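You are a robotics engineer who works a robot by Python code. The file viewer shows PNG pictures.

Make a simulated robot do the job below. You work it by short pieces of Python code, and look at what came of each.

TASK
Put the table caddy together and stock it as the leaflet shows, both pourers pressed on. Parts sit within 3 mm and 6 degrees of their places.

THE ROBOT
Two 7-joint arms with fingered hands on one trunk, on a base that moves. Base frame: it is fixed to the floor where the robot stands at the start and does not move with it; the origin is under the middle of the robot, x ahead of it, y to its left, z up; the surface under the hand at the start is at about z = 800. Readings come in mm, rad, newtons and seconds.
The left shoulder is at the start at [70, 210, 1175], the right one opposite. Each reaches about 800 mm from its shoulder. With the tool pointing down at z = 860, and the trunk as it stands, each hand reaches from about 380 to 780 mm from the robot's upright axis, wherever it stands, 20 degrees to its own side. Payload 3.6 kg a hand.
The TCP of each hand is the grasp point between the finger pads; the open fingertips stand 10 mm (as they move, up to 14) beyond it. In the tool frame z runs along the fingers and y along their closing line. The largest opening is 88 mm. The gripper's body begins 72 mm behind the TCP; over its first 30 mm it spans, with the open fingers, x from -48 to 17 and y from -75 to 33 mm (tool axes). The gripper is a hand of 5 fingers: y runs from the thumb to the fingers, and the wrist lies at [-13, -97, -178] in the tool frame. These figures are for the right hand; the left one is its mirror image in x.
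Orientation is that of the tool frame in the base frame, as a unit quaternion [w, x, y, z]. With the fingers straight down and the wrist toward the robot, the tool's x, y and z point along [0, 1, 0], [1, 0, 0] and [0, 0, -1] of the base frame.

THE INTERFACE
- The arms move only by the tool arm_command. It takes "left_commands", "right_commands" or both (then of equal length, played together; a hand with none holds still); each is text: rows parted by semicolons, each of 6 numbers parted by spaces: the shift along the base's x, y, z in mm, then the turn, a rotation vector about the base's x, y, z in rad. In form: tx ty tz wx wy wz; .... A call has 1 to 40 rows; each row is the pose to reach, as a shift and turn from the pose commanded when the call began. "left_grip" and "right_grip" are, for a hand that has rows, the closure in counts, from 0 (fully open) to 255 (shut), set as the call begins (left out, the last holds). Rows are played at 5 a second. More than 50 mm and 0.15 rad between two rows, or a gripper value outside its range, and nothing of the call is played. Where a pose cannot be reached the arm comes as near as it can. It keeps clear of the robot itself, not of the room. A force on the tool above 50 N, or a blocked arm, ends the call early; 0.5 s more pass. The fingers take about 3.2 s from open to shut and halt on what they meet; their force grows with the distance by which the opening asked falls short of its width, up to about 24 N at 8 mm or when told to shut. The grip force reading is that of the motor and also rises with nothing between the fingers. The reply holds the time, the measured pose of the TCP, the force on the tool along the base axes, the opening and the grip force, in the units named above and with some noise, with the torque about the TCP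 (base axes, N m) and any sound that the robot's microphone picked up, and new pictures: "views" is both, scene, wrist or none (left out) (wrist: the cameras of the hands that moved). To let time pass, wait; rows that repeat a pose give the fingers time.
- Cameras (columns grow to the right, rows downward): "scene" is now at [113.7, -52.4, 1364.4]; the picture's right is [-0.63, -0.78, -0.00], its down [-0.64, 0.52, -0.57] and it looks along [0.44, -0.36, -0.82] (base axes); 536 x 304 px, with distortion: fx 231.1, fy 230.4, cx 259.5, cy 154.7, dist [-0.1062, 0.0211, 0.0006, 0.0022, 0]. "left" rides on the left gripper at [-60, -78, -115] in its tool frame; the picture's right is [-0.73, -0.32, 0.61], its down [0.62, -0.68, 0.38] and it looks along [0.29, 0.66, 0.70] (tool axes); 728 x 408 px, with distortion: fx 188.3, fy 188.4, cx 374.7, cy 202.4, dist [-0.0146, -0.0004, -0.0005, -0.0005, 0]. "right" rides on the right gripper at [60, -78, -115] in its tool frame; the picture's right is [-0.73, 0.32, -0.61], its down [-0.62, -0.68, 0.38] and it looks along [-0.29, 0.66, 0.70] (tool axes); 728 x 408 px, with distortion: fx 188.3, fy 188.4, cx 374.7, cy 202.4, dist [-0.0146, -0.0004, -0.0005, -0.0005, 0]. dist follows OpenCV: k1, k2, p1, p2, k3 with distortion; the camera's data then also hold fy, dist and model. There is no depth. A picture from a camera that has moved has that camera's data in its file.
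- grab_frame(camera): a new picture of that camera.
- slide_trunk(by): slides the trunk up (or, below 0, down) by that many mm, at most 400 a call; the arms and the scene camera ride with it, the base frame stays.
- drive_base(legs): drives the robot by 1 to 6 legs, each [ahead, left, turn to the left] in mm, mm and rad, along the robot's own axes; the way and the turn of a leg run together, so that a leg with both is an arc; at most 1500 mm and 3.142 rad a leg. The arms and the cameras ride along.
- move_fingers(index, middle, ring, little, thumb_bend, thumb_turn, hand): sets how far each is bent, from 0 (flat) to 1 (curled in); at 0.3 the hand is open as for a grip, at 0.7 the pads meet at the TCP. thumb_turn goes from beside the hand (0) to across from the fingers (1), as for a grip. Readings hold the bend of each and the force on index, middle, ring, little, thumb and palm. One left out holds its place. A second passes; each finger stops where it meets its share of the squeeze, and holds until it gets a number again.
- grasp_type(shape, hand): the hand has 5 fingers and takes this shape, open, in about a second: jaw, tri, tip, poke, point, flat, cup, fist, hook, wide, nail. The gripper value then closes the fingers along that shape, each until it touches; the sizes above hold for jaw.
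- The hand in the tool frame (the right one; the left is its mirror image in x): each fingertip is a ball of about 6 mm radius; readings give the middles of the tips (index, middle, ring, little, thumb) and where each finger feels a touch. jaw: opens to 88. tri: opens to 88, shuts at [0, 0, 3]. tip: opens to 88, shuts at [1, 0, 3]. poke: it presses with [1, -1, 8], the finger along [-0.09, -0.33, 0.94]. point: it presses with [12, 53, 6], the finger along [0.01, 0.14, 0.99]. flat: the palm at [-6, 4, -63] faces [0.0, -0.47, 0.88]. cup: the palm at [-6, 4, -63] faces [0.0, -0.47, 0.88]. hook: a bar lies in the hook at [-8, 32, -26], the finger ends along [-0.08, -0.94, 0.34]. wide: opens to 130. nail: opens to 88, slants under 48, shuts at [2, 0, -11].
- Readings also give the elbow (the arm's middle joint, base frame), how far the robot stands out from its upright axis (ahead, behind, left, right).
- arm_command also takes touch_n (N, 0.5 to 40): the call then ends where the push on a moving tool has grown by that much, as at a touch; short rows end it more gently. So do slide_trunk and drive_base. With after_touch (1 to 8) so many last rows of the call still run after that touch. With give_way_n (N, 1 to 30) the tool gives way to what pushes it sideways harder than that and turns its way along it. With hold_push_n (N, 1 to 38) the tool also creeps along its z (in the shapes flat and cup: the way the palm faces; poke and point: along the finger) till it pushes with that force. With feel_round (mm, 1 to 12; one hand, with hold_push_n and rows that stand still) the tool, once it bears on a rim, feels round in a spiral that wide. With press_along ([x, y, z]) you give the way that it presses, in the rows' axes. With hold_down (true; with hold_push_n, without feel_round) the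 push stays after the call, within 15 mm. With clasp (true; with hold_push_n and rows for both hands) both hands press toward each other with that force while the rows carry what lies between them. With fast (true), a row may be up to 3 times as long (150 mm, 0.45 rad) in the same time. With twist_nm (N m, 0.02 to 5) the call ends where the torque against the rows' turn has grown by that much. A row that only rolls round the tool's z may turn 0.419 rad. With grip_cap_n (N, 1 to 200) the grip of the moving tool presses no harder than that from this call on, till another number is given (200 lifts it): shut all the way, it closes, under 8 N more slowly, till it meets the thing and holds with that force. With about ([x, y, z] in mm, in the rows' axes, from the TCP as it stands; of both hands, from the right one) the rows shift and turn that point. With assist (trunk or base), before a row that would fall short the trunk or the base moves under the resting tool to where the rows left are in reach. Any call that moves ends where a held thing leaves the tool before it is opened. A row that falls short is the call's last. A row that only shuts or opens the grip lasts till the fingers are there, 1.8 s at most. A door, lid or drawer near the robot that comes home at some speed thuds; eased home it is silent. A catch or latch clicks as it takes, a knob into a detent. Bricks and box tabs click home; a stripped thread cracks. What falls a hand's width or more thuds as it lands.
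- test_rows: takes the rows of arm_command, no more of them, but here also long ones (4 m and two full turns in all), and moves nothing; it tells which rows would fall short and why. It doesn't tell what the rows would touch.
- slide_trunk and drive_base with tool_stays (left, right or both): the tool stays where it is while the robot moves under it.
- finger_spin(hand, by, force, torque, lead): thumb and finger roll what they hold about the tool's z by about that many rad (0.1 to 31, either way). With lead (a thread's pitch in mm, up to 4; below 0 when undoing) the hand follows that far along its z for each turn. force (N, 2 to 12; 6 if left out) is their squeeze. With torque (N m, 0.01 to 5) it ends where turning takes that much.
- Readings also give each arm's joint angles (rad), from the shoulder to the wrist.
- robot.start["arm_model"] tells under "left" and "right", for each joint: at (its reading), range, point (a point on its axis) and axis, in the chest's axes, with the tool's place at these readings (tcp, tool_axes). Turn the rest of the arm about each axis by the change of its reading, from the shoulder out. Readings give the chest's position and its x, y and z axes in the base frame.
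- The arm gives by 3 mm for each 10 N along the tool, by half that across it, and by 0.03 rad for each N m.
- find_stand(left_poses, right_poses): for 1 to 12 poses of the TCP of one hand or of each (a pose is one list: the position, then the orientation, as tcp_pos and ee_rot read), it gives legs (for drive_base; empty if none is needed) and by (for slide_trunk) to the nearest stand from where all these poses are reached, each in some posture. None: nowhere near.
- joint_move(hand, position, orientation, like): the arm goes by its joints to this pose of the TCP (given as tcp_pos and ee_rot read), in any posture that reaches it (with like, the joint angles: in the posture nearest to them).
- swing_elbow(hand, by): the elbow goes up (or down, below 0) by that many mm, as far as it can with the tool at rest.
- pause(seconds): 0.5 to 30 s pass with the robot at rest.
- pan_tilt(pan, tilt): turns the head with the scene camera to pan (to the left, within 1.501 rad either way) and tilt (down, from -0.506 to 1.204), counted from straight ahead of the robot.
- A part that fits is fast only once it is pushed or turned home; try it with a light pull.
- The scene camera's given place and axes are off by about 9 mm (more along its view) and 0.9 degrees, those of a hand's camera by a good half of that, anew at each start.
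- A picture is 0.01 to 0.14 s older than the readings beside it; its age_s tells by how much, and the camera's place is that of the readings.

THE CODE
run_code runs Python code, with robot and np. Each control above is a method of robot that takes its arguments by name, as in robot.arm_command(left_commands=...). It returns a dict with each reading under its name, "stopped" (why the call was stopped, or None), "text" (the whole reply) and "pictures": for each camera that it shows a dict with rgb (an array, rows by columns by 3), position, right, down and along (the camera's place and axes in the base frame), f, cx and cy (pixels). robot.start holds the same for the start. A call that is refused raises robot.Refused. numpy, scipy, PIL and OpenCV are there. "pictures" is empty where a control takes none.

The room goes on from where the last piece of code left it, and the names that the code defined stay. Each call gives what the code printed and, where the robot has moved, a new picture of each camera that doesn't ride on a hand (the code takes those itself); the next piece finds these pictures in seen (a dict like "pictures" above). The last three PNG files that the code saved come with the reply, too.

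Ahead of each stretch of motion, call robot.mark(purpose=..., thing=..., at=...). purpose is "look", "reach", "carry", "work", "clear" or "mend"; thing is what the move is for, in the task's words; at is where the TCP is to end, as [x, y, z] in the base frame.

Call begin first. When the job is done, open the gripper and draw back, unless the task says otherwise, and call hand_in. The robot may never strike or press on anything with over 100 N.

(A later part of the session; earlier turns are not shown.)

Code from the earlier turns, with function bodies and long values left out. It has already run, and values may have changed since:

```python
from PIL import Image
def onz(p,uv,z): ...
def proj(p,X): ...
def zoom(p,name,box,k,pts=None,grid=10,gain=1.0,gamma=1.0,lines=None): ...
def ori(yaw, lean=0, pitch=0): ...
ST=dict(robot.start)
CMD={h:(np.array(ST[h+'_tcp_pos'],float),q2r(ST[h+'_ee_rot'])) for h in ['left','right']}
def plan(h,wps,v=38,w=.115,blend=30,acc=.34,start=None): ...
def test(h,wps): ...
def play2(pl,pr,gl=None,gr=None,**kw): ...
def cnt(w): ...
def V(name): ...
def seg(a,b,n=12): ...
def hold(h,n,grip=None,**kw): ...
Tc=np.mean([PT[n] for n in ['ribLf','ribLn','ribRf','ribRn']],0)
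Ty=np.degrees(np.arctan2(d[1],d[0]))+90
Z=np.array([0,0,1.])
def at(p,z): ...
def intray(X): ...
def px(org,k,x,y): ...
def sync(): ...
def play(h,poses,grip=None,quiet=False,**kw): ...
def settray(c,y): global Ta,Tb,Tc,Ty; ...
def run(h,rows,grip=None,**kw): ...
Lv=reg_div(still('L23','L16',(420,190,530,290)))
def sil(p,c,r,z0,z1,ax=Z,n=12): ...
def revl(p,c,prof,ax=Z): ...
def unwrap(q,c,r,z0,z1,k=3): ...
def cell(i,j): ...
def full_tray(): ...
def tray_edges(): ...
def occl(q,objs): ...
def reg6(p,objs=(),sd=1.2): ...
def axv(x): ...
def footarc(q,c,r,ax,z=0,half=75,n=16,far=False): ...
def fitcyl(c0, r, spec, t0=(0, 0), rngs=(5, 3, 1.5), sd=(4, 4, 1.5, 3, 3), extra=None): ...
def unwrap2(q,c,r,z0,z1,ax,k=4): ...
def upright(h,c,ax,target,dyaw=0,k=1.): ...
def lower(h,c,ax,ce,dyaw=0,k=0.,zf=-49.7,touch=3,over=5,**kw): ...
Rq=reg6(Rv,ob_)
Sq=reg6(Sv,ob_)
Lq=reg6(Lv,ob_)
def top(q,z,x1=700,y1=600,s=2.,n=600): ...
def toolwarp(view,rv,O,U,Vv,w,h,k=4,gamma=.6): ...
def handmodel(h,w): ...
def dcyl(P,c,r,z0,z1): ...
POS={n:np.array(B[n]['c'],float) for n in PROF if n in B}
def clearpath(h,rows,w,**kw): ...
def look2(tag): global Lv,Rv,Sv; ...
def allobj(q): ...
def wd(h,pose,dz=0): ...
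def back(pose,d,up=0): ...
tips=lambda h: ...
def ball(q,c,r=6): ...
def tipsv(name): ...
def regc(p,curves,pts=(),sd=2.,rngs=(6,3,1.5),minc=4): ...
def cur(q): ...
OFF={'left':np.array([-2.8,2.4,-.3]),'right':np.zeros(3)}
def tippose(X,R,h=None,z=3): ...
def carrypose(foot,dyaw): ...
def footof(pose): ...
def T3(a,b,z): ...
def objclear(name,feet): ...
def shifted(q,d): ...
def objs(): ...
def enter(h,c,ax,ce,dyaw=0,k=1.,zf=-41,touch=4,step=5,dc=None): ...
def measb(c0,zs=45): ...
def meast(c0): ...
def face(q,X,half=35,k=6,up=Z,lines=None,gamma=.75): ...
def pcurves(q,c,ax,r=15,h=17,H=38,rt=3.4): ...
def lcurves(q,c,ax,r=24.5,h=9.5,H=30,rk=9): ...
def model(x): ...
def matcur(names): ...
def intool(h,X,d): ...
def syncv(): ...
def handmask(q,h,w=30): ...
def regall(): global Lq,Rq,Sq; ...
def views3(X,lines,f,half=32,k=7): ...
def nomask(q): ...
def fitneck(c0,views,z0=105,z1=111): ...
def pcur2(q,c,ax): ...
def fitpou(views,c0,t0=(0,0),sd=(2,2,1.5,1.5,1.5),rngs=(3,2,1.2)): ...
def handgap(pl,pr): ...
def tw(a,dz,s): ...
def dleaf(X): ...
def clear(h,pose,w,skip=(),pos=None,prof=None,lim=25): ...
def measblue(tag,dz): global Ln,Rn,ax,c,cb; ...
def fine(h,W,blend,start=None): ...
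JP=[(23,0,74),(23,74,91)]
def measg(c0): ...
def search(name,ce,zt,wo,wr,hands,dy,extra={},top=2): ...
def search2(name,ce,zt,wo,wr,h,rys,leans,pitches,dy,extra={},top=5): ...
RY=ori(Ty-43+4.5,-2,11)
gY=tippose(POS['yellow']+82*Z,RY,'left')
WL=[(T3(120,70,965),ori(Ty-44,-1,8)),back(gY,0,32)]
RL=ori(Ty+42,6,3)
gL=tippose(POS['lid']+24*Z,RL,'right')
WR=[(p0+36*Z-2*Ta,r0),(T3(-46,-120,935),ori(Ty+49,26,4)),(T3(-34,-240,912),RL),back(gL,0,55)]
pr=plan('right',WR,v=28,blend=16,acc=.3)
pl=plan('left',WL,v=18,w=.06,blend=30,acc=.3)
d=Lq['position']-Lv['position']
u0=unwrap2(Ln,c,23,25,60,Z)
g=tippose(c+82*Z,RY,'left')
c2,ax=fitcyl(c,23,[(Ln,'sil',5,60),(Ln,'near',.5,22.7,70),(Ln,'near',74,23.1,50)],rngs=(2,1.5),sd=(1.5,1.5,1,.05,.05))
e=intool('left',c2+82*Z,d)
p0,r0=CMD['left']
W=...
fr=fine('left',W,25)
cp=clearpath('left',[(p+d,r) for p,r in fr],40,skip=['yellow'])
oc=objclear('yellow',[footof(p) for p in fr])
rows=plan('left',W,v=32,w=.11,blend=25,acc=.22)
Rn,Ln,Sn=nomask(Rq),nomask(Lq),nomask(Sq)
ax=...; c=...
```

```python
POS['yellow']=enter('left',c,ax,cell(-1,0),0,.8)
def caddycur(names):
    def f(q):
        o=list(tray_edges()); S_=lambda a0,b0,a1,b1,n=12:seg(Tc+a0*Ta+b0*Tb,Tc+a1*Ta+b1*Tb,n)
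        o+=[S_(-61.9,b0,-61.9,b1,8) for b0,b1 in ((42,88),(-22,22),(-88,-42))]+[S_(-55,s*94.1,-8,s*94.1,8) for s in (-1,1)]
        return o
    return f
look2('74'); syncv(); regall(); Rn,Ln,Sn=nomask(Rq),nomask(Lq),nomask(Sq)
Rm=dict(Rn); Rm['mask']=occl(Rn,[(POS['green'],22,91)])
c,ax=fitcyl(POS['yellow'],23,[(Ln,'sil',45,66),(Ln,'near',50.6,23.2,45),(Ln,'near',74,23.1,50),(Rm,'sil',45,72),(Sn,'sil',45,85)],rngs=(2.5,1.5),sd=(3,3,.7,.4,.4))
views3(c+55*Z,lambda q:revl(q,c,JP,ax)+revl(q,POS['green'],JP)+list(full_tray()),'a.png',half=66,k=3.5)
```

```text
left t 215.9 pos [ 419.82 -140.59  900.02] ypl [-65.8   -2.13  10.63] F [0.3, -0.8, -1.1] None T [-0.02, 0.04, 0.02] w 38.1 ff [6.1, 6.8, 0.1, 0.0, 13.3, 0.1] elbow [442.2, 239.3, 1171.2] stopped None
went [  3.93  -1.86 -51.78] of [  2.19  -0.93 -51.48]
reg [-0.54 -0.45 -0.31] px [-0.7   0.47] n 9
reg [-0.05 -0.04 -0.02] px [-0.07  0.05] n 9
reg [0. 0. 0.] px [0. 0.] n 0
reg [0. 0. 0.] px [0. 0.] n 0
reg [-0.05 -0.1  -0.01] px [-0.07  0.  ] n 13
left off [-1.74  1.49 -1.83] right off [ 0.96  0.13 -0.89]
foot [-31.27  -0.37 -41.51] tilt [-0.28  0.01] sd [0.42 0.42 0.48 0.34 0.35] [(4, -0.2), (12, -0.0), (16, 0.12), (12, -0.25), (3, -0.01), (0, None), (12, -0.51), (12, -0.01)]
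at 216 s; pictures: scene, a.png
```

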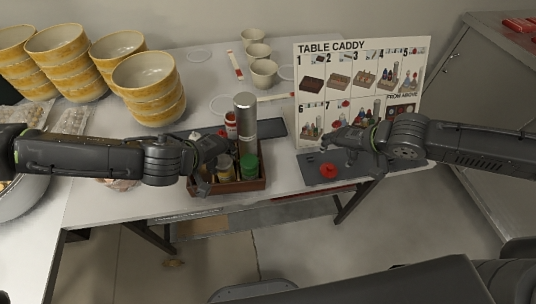

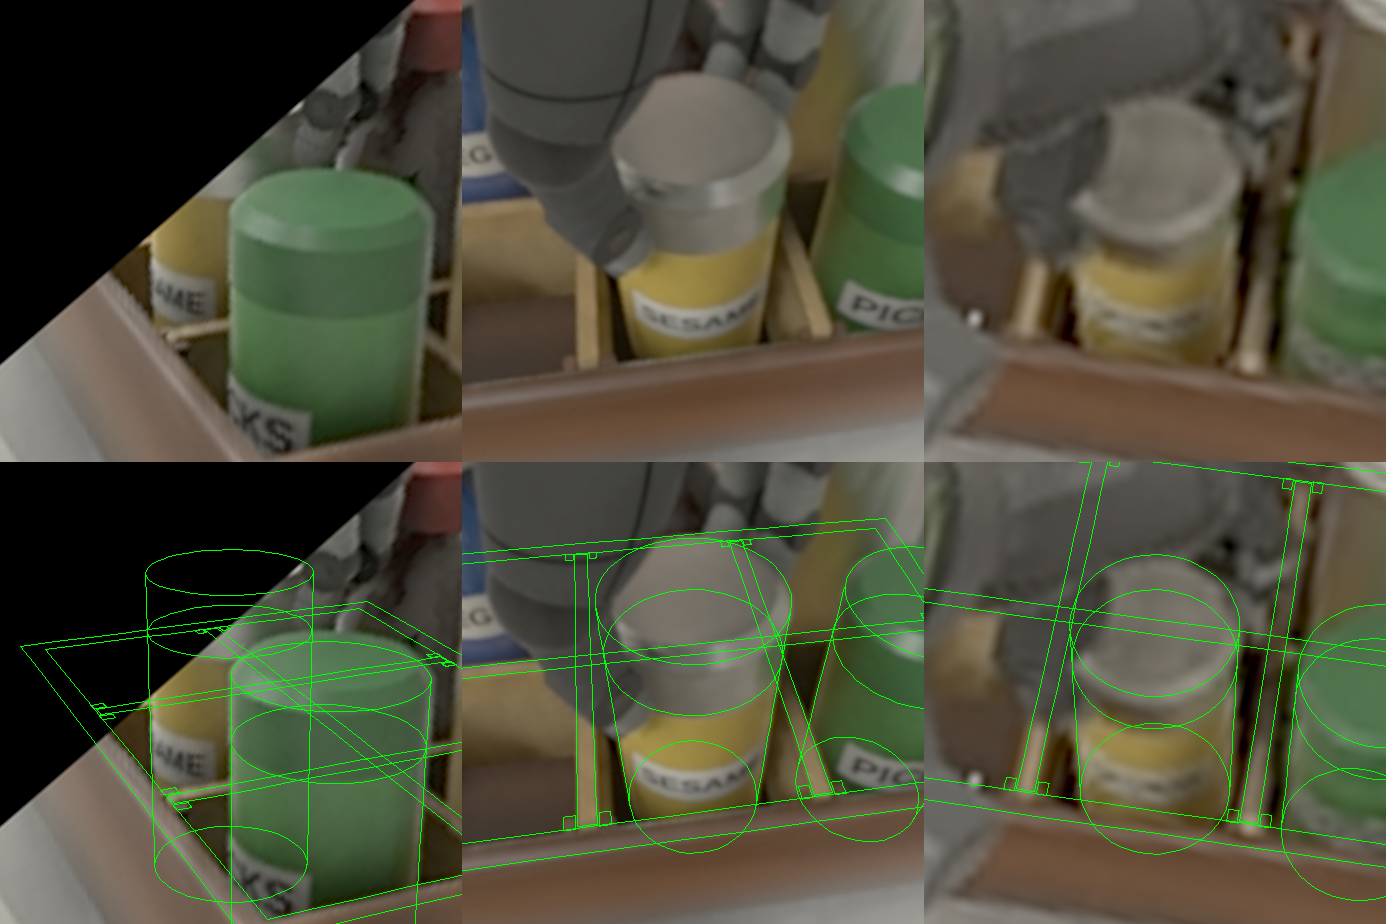

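```python
lower('left',c,Z,cell(-1,0),touch=3,over=4)
POS['yellow']=cell(-1,0)-49.7*Z
look2('75'); syncv(); regall(); Rn,Ln,Sn=nomask(Rq),nomask(Lq),nomask(Sq)
Rm=dict(Rn); Rm['mask']=occl(Rn,[(POS['green'],22,91)])
c,ax=fitcyl(POS['yellow'],23,[(Ln,'sil',48,66),(Ln,'near',50.6,23.2,45),(Ln,'near',74,23.1,50),(Rm,'sil',52,72),(Sn,'sil',52,85)],rngs=(2.5,1.5),sd=(3,3,.4,.3,.3)); print(ST['left_wrist_force'])
POS['yellow']=at(c,Tc[2]-49.7); d=Lq['position']-Lv['position']
RC=ori(Ty-46+5,8,10); gC=tippose(POS['chilli']+70*Z,RC,'left')
p0,r0=CMD['left']
W=[(p0+40*Z-3*Ta,r0),(p0+85*Z-3*Ta+8*Tb,r0),(T3(35,24,992),ori(Ty-42,2,10)),(T3(112,0,975),RC),back(gC,0,62),back(gC,0,32)]
fr=fine('left',W,22); print(clearpath('left',[(p+d,r) for p,r in fr],54),clearpath('left',[(p+d,r) for p,r in fr[8:]],62))
rows=plan('left',W,v=32,blend=22,acc=.3); print(test('left',rows+[gC]))
```

```text
left t 217.6 pos [ 418.15 -140.5   894.31] ypl [-65.9   -1.99  10.53] F [0.8, 1.2, -1.0] None T [0.01, -0.02, -0.01] w 38.1 ff [6.8, 8.5, 0.0, 0.1, 14.2, 0.1] elbow [441.1, 238.8, 1165.3] stopped stopped in row 6 (left hand): the force on the tool changed by as much as was asked; the commanded pose now lies on the row's line, as far along as the tool got
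   >> stopped in row 6 (left hand): the force on the tool changed by as much as was asked; the commanded pose now lies on the row's line, as far along as the tool got
went [-1.68  0.09 -5.71] of -8.192524266589842
reg [-0.03  0.68 -0.34] px [-0.22 -0.84] n 7
reg [ 0.01  0.07 -0.03] px [-0.01 -0.1 ] n 8
reg [0. 0. 0.] px [0. 0.] n 0
reg [0. 0. 0.] px [ 0. -0.] n 0
reg [-0.04 -0.09 -0.  ] px [-0.06  0.  ] n 8
left off [-1.16  2.72 -1.87] right off [ 0.96  0.13 -0.89]
foot [-32.01  -0.05 -49.6 ] tilt [-0.02  0.04] sd [0.38 0.36 0.36 0.27 0.28] [(4, -0.15), (12, -0.0), (16, 0.08), (13, -0.02), (4, 0.5), (0, None), (12, -0.3), (12, 0.2)]
[0.8, 1.2, -1.0]
{'brown': (14.7, 'middle', 0), 'tube': (17.2, 'index', 11), 'yellow': (3.5, 'thumb', 0), 'green': (12.5, 'index', 0), 'red': (14.8, 'middle', 0), 'chilli': (11.6, 'thumb', 31)} {'tube': (15.7, 'index', 3), 'chilli': (13.3, 'thumb', 23)}
every row is in reach
left fingertips at the last pose, as now bent (base frame): [[565.0, -257.0, 878.0], [577.0, -251.0, 876.0], [580.0, -208.0, 926.0], [589.0, -202.0, 928.0], [547.0, -207.0, 868.0]]
at 218 s; pictures: scene
```

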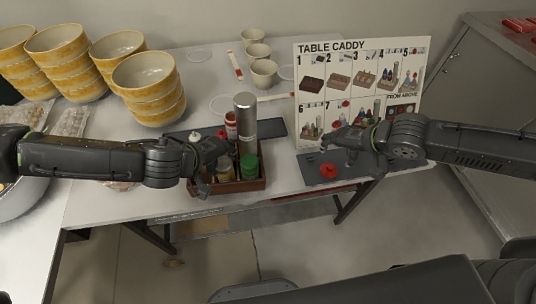

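```python
print(clearpath('left',[(p+d,r) for p,r in fr],61))
robot.mark(purpose='clear',thing='sesame jar',at=list(map(float,W[1][0])))
hold('left',1,grip=cnt(54),quiet=True)
robot.mark(purpose='reach',thing='chilli pot',at=list(map(float,gC[0])))
run('left',plan('left',W,v=32,blend=22,acc=.3),grip=cnt(60))
look2('76'); syncv(); regall(); Rn,Ln,Sn=nomask(Rq),nomask(Lq),nomask(Sq)
zoom(Rq,'r.png',(260,0,480,150),5,grid=50,gamma=.7)
zoom(Lq,'l.png',(280,60,728,408),2.8,grid=50,gamma=.7,lines=allobj(Lq))
zoom(Sq,'s.png',(160,70,290,200),8,grid=10,gamma=.7)
```

```text
{'brown': (13.6, 'middle', 0), 'tube': (15.9, 'index', 11), 'yellow': (7.0, 'thumb', 0), 'green': (12.1, 'index', 0), 'red': (14.3, 'middle', 0), 'chilli': (13.0, 'thumb', 31)}
left t 222.5 pos [ 561.62 -234.34  910.42] ypl [-64.83   8.18   9.71] F [-0.5, -0.8, 0.3] None T [-0.01, 0.02, 0.02] w 59.9 ff [0.0, 0.1, 0.0, 0.0, 0.1, 0.1] elbow [447.7, 142.0, 1201.8] stopped None
reg [-0.09 -0.2   0.04] px [-0.07  0.75] n 1
reg [-0.02 -0.04  0.01] px [-0.01  0.15] n 1
reg [0. 0. 0.] px [-0. -0.] n 0
reg [0. 0. 0.] px [0. 0.] n 0
reg [ 0.01 -0.22  0.04] px [-0.11  0.08] n 32
left off [-1.25  1.73 -1.45] right off [ 0.96  0.13 -0.89]
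at 222 s; pictures: scene, r.png, l.png, s.png
```

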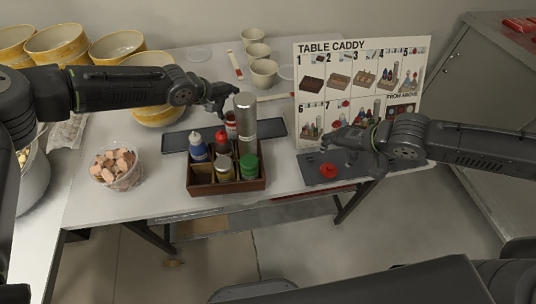

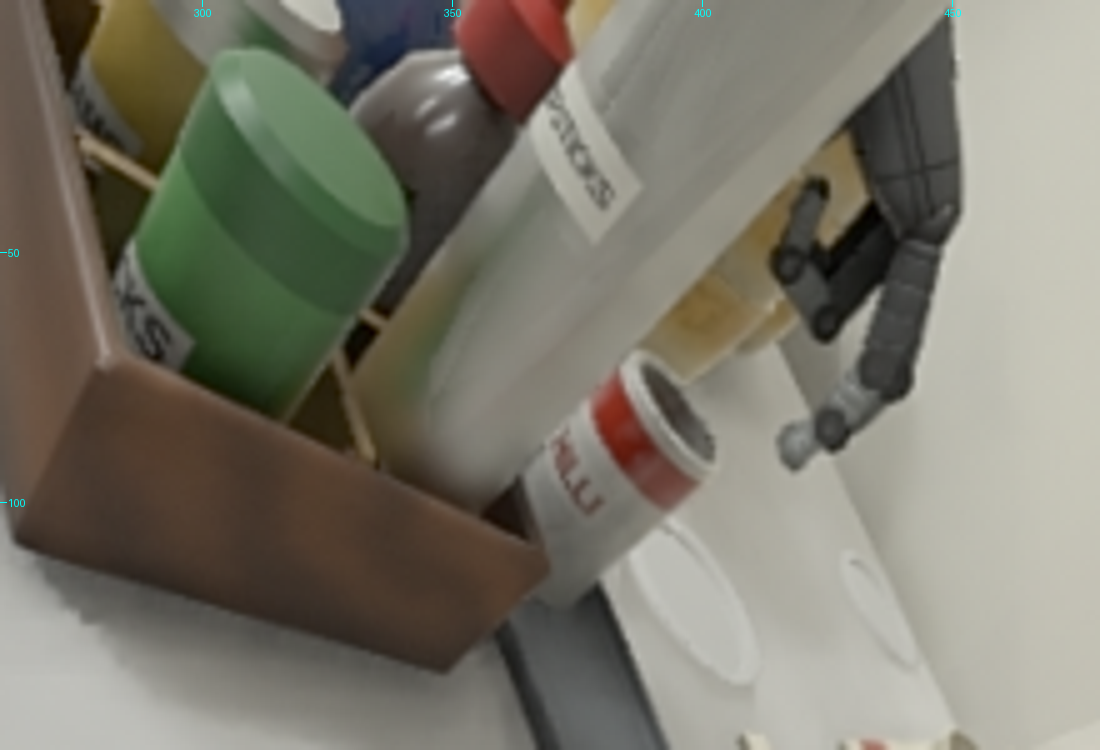

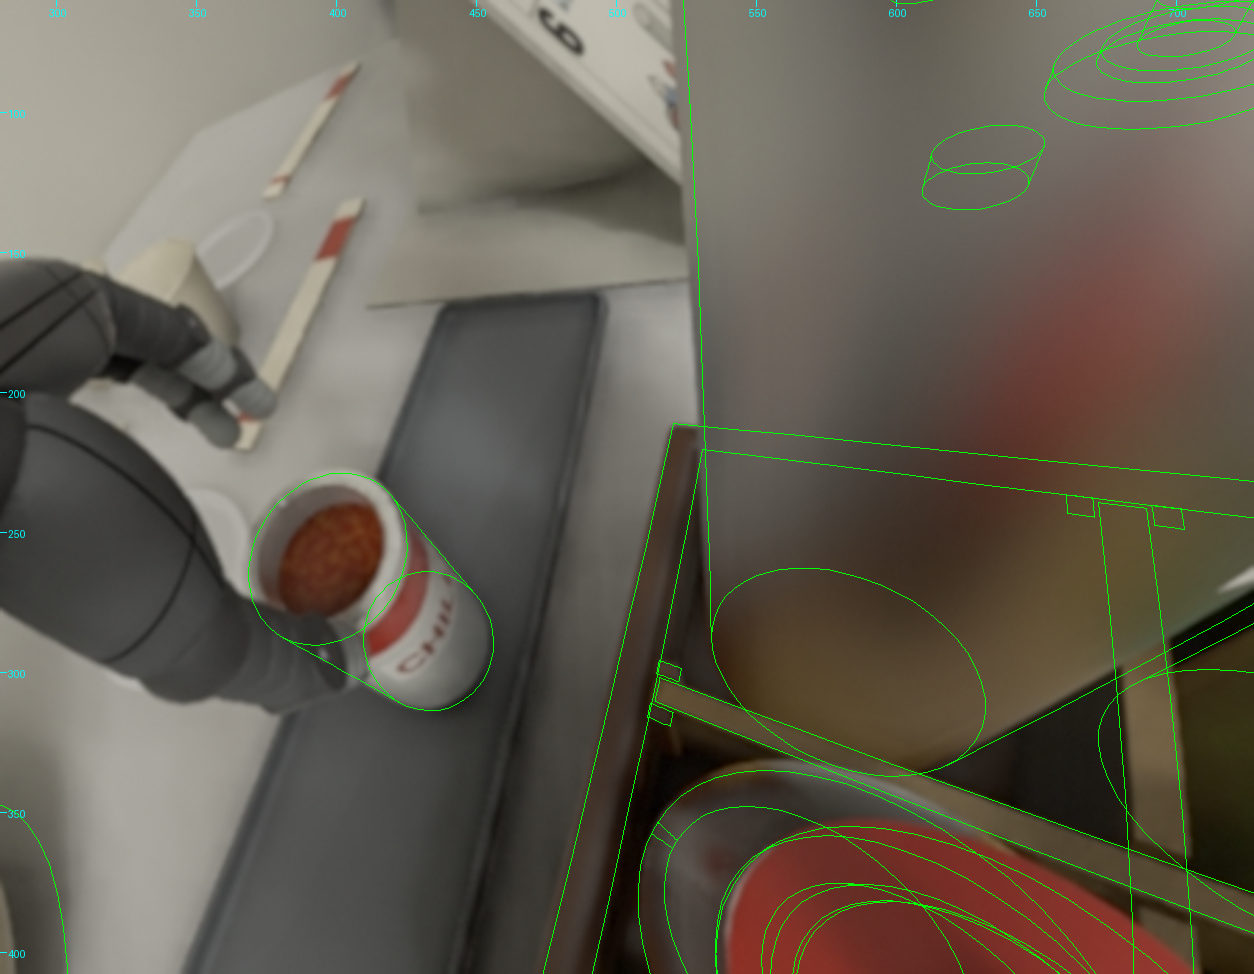

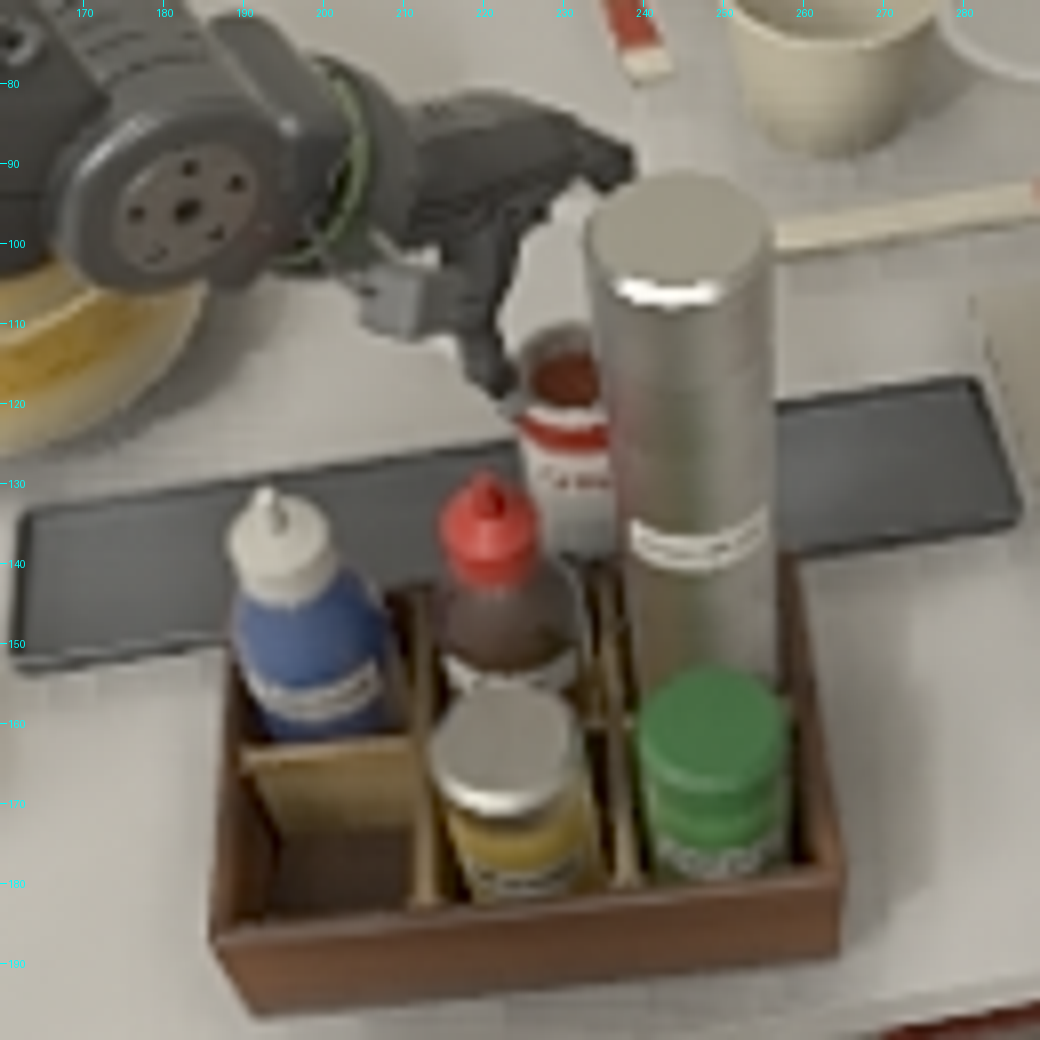

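```python
CS=lambda q:[(q,'sil',5,50),(q,'near',.5,24.4,70),(q,'near',62,24.8,45)]
c,ax=fitcyl(POS['chilli'],24.7,[(Ln,'sil',5,50),(Ln,'near',.5,24.4,70),(Ln,'far',80.5,24.7,70),(Rn,'sil',20,75)],rngs=(2,1.5),sd=(3,3,.5,.05,.05)); print(c-POS['chilli'])
POS['chilli']=c; d=Lq['position']-Lv['position']; OFF['left']=d
u0=unwrap2(Ln,c,24.7,25,85,Z)
g=tippose(c+70*Z,RC,'left'); print(clear('left',(g[0]+d,g[1]),60,skip=['chilli']))
r=run('left',plan('left',[g],v=5,acc=1),touch_n=4); assert not r['stopped']
look2('77'); syncv(); Ln=nomask(shifted(Lv,d))
c2,ax=fitcyl(c,24.7,[(Ln,'sil',5,50),(Ln,'near',.5,24.4,70),(Ln,'far',80.5,24.7,70)],rngs=(2,1.5),sd=(1.5,1.5,1,.05,.05))
e=intool('left',c2+70*Z,d); print('axis in tool',e)
CP=[(24.7,0,62),(24.7,76,81)]
zoom(Ln,'l.png',(280,150,560,360),4.5,grid=50,gamma=.7,lines=[proj(Ln,l) for l in revl(Ln,c2,CP)])
Image.fromarray(np.vstack([u0,unwrap2(Ln,c2,24.7,25,85,Z),unwrap2(V('R64'),POS['chilli']-[.96,.13,-.89],24.7,25,85,Z)])).save('u.png')
```

```text
foot [137.17 -28.67 -51.84] tilt [-0.01 -0.  ] sd [0.23 0.18 0.37 0.05 0.05] [(10, 0.01), (12, 0.02), (16, 0.15), (15, 0.09), (12, 0.09), (12, 0.45)]
[ 1.21 -0.42  0.08]
{'tube': (20.5, 'cam'), 'red': (14.3, 'cam')}
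left t 224.3 pos [ 563.39 -232.25  879.42] ypl [-64.28   7.88   9.87] F [-0.3, 0.3, 0.4] None T [0.0, 0.02, 0.0] w 59.9 ff [0.0, 0.0, 0.0, 0.0, 0.0, 0.1] elbow [448.9, 139.9, 1171.9] stopped None
foot [138.32 -28.25 -51.63] tilt [-0. -0.] sd [0.24 0.24 0.42 0.05 0.05] [(7, -0.07), (12, -0.03), (16, 0.07), (15, 0.1)]
axis in tool [-0.48  1.04  4.02]
at 224 s; pictures: scene, l.png, u.png
```

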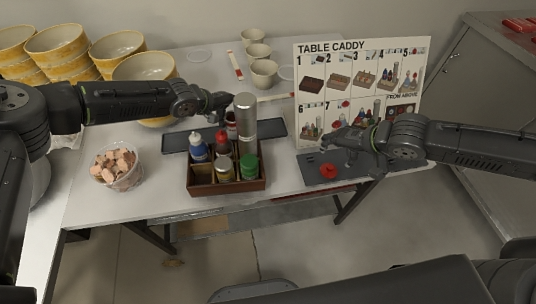

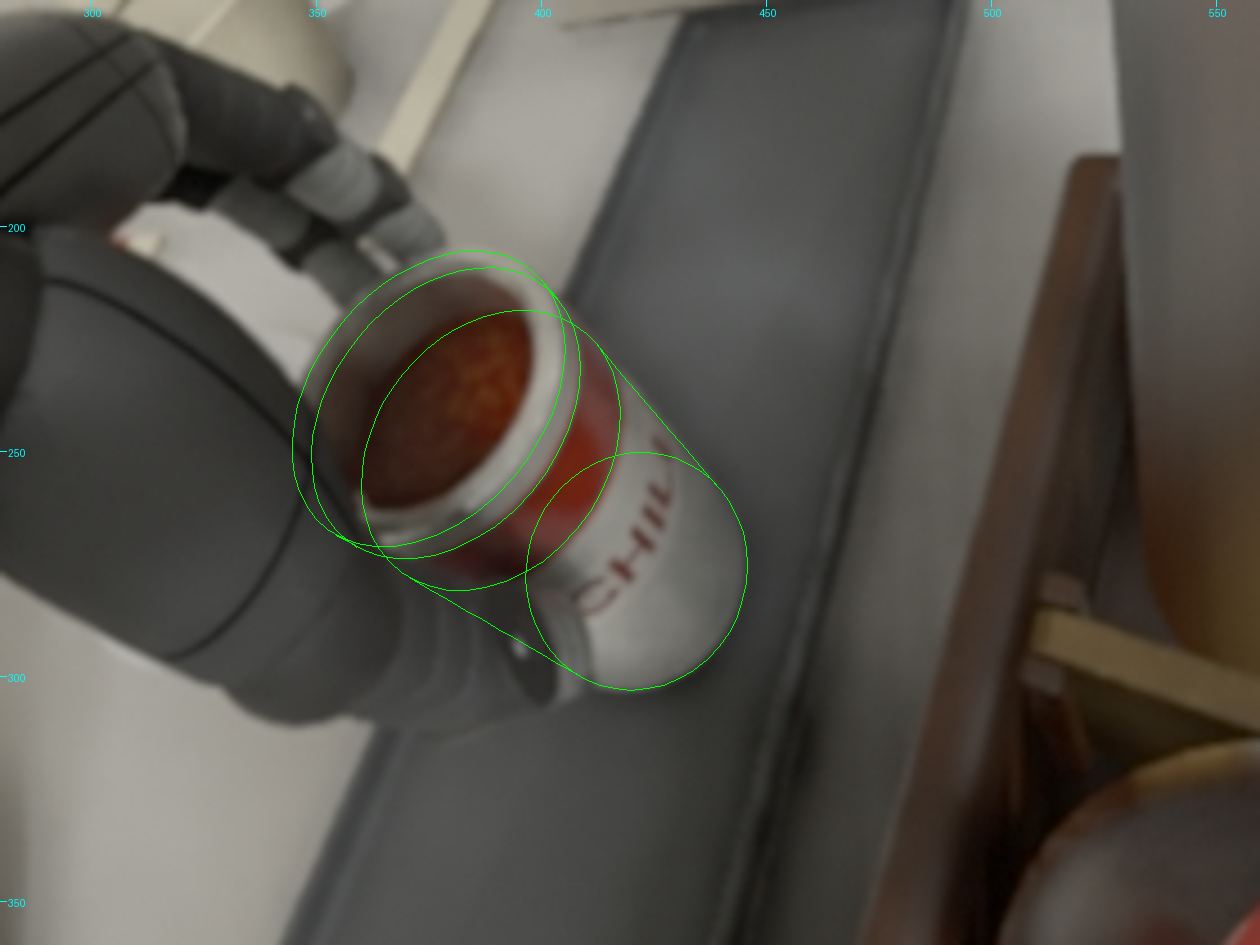

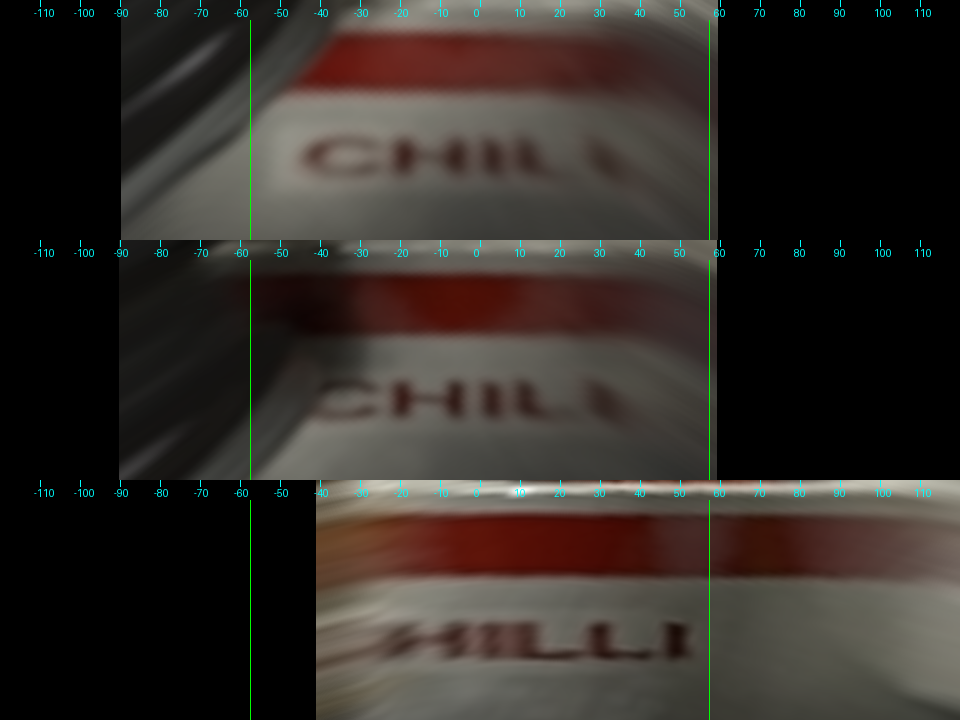

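```python
p0,r0=CMD['left']; g=(p0+r0.apply([-.5,1.3,1.2]),r0)
play('left',[g]*8,grip=255,grip_cap_n=14)
look2('78'); syncv(); Ln=nomask(shifted(Lv,d)); print(ST['left_fingertips'],ST['left_touch'])
c,ax=fitcyl(c2,24.7,[(Ln,'sil',5,50),(Ln,'near',.5,24.4,70),(Ln,'far',80.5,24.7,70),(Ln,'near',61.5,24.8,35)],rngs=(3,2,1.5),sd=(2,2,.3,1,1)); print(c-c2)
zoom(Ln,'l.png',(280,150,560,360),4.5,grid=50,gamma=.7,lines=[proj(Ln,l) for l in revl(Ln,c,CP,ax)])
Image.fromarray(unwrap2(Ln,c,24.7,25,85,ax)).save('u.png')
p0,r0=CMD['left']; ptrue=p0+d; c0=c.copy(); POS['chilli']=c.copy()
W=[carrypose(T3(138,-27,870),0),carrypose(T3(108,10,970),-1),carrypose(T3(-18,64,972),-3),carrypose(T3(-40,67,930),-4.3),carrypose(T3(-32.2,64.3,866),-4.3)]
fr=fine('left',W,25); cp=clearpath('left',[(p+d,r) for p,r in fr],43,skip=['chilli']); oc=objclear('chilli',[footof(p) for p in fr]); print(len(fr),cp,oc,min(wd('left',p) for p in fr))
W2=[carrypose(T3(138,-26,845),0),carrypose(T3(115,90,874),-1),carrypose(T3(50,146,874),-2),carrypose(T3(-32,128,874),-4),carrypose(T3(-33,67,874),-4.3),carrypose(T3(-32.2,64.3,866),-4.3)]
fr=fine('left',W2,25); cp=clearpath('left',[(p+d,r) for p,r in fr],43,skip=['chilli']); oc=objclear('chilli',[footof(p) for p in fr]); print(len(fr),cp,oc,min(wd('left',p) for p in fr))
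```

```text
left t 226.3 pos [ 561.9  -233.85  878.27] ypl [-64.23   7.89   9.84] F [-0.3, -0.3, -0.1] [-0.04, 0.07, 0.13] T [0.0, 0.02, 0.01] w 42.0 ff [6.7, 6.3, 0.0, 0.0, 13.2, 0.1] elbow [448.6, 139.2, 1171.2] stopped None
[[-6.9, 26.9, 2.8], [7.6, 26.3, 1.9], [21.1, -5.6, -52.2], [31.1, -5.8, -57.4], [0.0, -29.8, 1.0]] [[-6.2, 23.8, 3.0], [6.5, 22.5, 3.9], None, None, [-0.3, -25.4, 3.0]]
foot [137.27 -29.76 -51.57] tilt [-0.26 -0.17] sd [0.24 0.23 0.27 0.24 0.37] [(7, 0.04), (12, -0.08), (16, -0.02), (14, -0.21), (14, 0.01)]
[-1.57 -0.97  0.06]
42 {'tube': (19.7, 'cam', 0), 'red': (24.2, 'cam', 0), 'white': (21.9, 'middle', 41)} {'red': (23.3, 23), 'white': (21.1, 24), 'yellow': (16.2, 41), 'blue': (14.6, 41)} 305.4078084035416
39 {'tube': (20.2, 'cam', 0), 'red': (24.2, 'cam', 0), 'white': (21.9, 'middle', 38)} {'blue': (14.6, 38), 'yellow': (16.2, 38), 'white': (24.6, 38)} 319.7872736181923
at 226 s; pictures: scene, l.png, u.png
```

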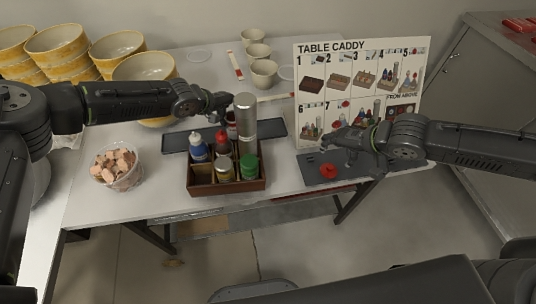

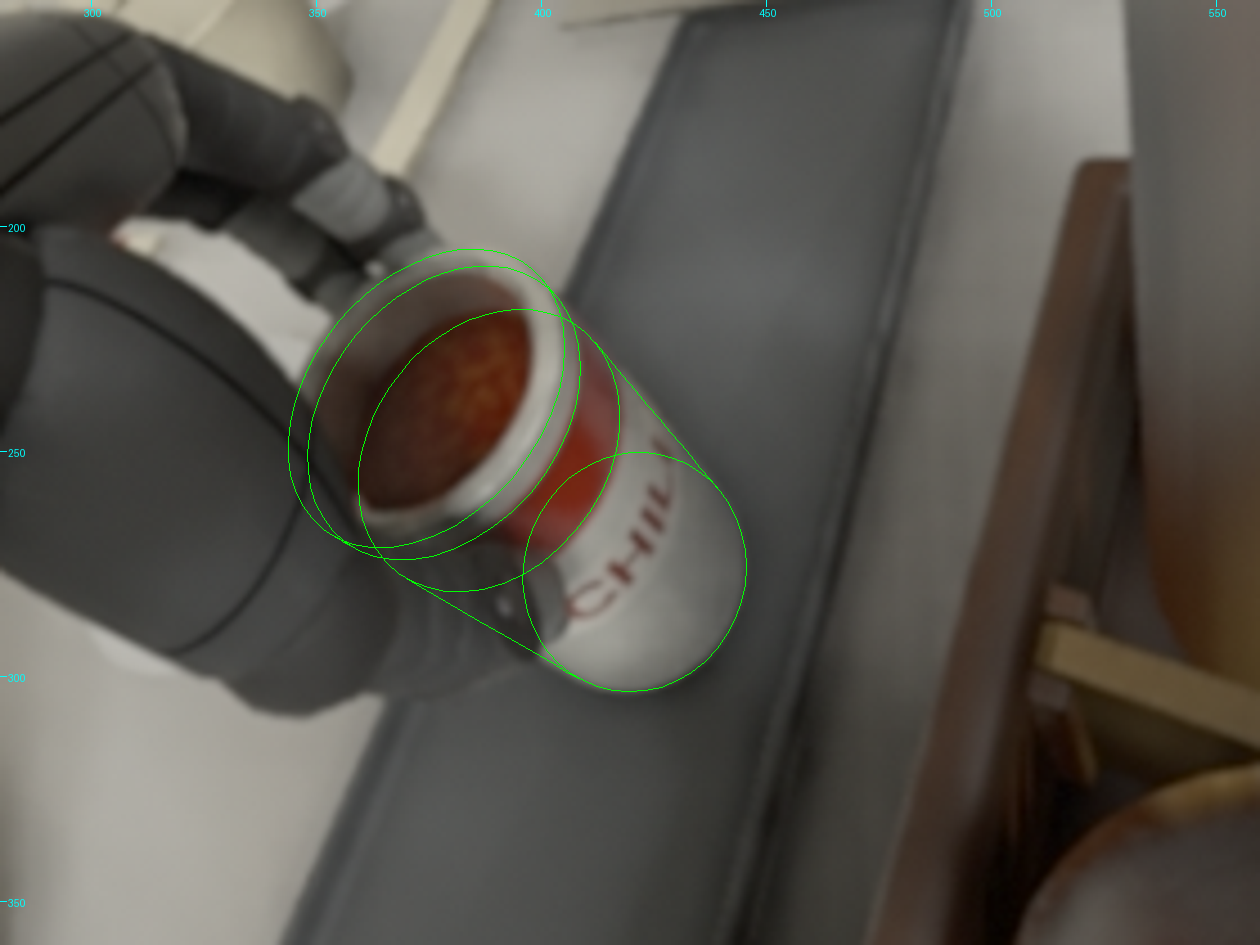

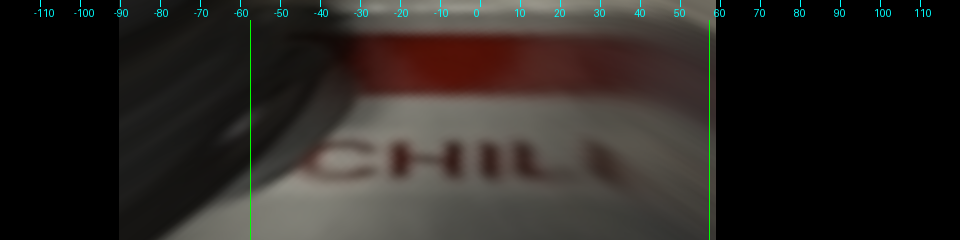

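```python
for z in (860,890): print('tub right edge',intray(onz(V('S32'),px((0,0),3,428,495),z)))
assert intray(onz(V('S32'),px((0,0),3,428,495),890))[1]>185
rows=plan('left',W2,v=26,w=.11,blend=30,acc=.2); print(test('left',rows+[carrypose(T3(-32.2,64.3,803),-4.3)]))
print(objclear('chilli',[footof(p) for p in rows]),[intray(footof(p)).round().tolist() for p in rows])
robot.mark(purpose='carry',thing='chilli pot',at=list(map(float,carrypose(T3(-32.2,64.3,806.2),-4.3)[0])))
run('left',rows)
look2('79'); syncv(); POS['chilli']=footof(CMD['left']); regall(); Rn,Ln,Sn=nomask(Rq),nomask(Lq),nomask(Sq)
zoom(Lq,'l.png',(280,60,600,408),3.2,grid=50,gamma=.7,lines=[proj(Lq,l) for l in list(full_tray())+revl(Lq,POS['yellow'],JP)+revl(Lq,POS['green'],JP)])
```

```text
tub right edge [  8.41 222.72   4.08]
tub right edge [-12.07 206.72  34.08]
every row is in reach
left fingertips at the last pose, as now bent (base frame): [[447.0, -108.0, 878.0], [460.0, -102.0, 876.0], [464.0, -56.0, 922.0], [473.0, -52.0, 925.0], [432.0, -54.0, 868.0]]
{'blue': (14.6, 18), 'yellow': (16.2, 18), 'white': (24.6, 18)} [[137.0, -29.0, -46.0], [138.0, -28.0, -36.0], [138.0, -26.0, -21.0], [135.0, -12.0, -8.0], [130.0, 13.0, -1.0], [126.0, 37.0, 5.0], [121.0, 61.0, 11.0], [114.0, 85.0, 17.0], [98.0, 105.0, 18.0], [78.0, 122.0, 18.0], [59.0, 138.0, 18.0], [34.0, 142.0, 18.0], [9.0, 137.0, 18.0], [-16.0, 131.0, 18.0], [-32.0, 114.0, 18.0], [-33.0, 93.0, 18.0], [-33.0, 78.0, 17.0], [-32.0, 68.0, 13.0], [-32.0, 64.0, 10.0]]
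left t 230.7 pos [443.92 -81.07 938.93] ypl [-68.51   8.25  10.29] F [1.4, 1.0, -0.9] None T [0.0, 0.0, -0.02] w 41.4 ff [6.6, 6.2, 0.0, 0.0, 12.9, 0.0] elbow [404.4, 330.0, 1180.4] stopped None
reg [0. 0. 0.] px [ 0. -0.] n 0
reg [0. 0. 0.] px [0. 0.] n 0
reg [0. 0. 0.] px [-0.  0.] n 0
reg [0. 0. 0.] px [0. 0.] n 0
reg [-0.08 -0.19 -0.02] px [-0.12  0.  ] n 31
left off [-1.25  1.73 -1.45] right off [ 0.96  0.13 -0.89]
at 231 s; pictures: scene, l.png
```

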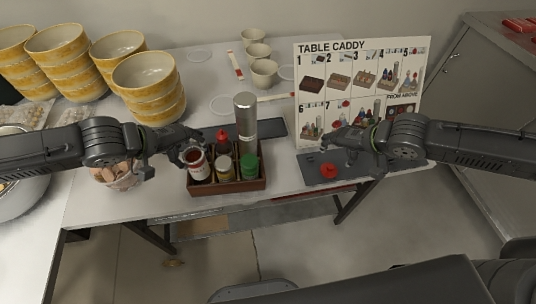

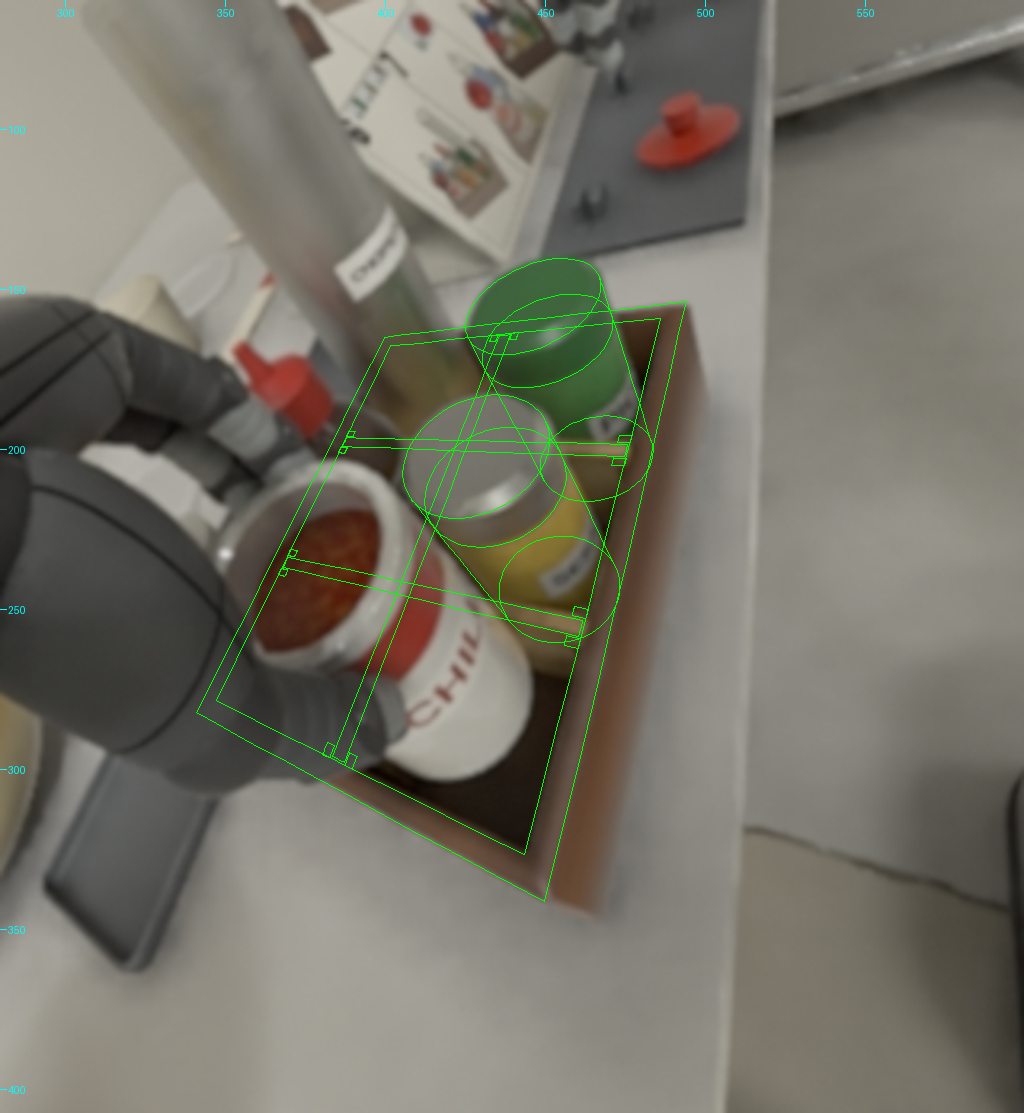

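```python
print(sorted(set(np.abs(np.vstack([intray(np.array(l)[[0,-1]]) for l in full_tray()]).round(1)[:,0]))),sorted(set(np.abs(np.vstack([intray(np.array(l)[[0,-1]]) for l in full_tray()]).round(1)[:,1]))))
S_=lambda a0,b0,a1,b1,n=10,z=0:seg(Tc+a0*Ta+b0*Tb+z*Z,Tc+a1*Ta+b1*Tb+z*Z,n)
def cur2(q):
    o=[S_(-62,42,-62,88),S_(-62,-88,-62,-42,6),S_(-57,94,-25,94),S_(-64,101,-15,101),S_(-56,29.6,-42,29.6,5),S_(-56,34.7,-42,34.7,5),S_(-56,-34.7,-36,-34.7,5),S_(-56,-29.6,-36,-29.6,5)]
    o+=[footarc(q,POS['yellow'],23.1,Z,74,45),footarc(q,POS['green'],23.1,Z,74,45),sil(q,POS['yellow'],23,55,86)[1],sil(q,POS['green'],23,55,86)[1]]+sil(q,POS['tube'],25,125,225)
    return o
def regL(curves):
    global Lq,Ln
    q=shifted(Lv,OFF['left']); q['mask']=Lv['mask']|occl(q,[(POS['chilli'],24,81)])
    Lq=regc(q,curves,sd=1.3,rngs=(2.5,1.5)); Ln=nomask(Lq)
regL(cur2)
c,ax=fitcyl(POS['chilli'],24.7,[(Ln,'sil',5,45),(Ln,'near',.5,24.4,70),(Ln,'far',80.5,24.7,70),(Ln,'near',61.5,24.8,35),(Sn,'near',.5,24.4,70),(Sn,'sil',5,50)],rngs=(3,2,1.5),sd=(3,3,1,1,1))
views3(c+25*Z,lambda q:revl(q,c,CP,ax)+list(full_tray()),'a.png',half=66,k=3.5)
Image.fromarray(unwrap2(Ln,c,24.7,25,85,ax)).save('u.png')
zoom(Lq,'l.png',(330,130,520,360),5,grid=50,gamma=.7,lines=[proj(Lq,l) for l in cur2(Lq)])
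```

```text
[np.float64(2.5), np.float64(2.6), np.float64(3.2), np.float64(6.2), np.float64(57.9), np.float64(61.2), np.float64(61.8), np.float64(61.9), np.float64(69.0)] [np.float64(25.9), np.float64(28.9), np.float64(29.6), np.float64(34.7), np.float64(35.3), np.float64(38.3), np.float64(89.8), np.float64(93.0), np.float64(93.7), np.float64(93.8), np.float64(101.0)]
cam really at + [ 0.55  0.58 -0.26] sd [0.37 0.4  0.41] [(10, 0.12), (6, 0.11), (9, -0.21), (8, 0.52), (5, -0.15), (5, 0.1), (5, 0.01), (5, 0.26), (16, 0.12), (16, -0.02), (12, 0.13), (12, -0.1), (12, -0.25), (12, 0.02)]
foot [-32.51  63.48   9.82] tilt [-0.38 -0.14] sd [0.25 0.24 0.42 0.27 0.37] [(8, 0.15), (12, 0.03), (16, 0.02), (14, -0.26), (13, -0.08), (16, -0.37), (12, 0.31), (12, -0.25)]
at 231 s; pictures: a.png, u.png, l.png
```

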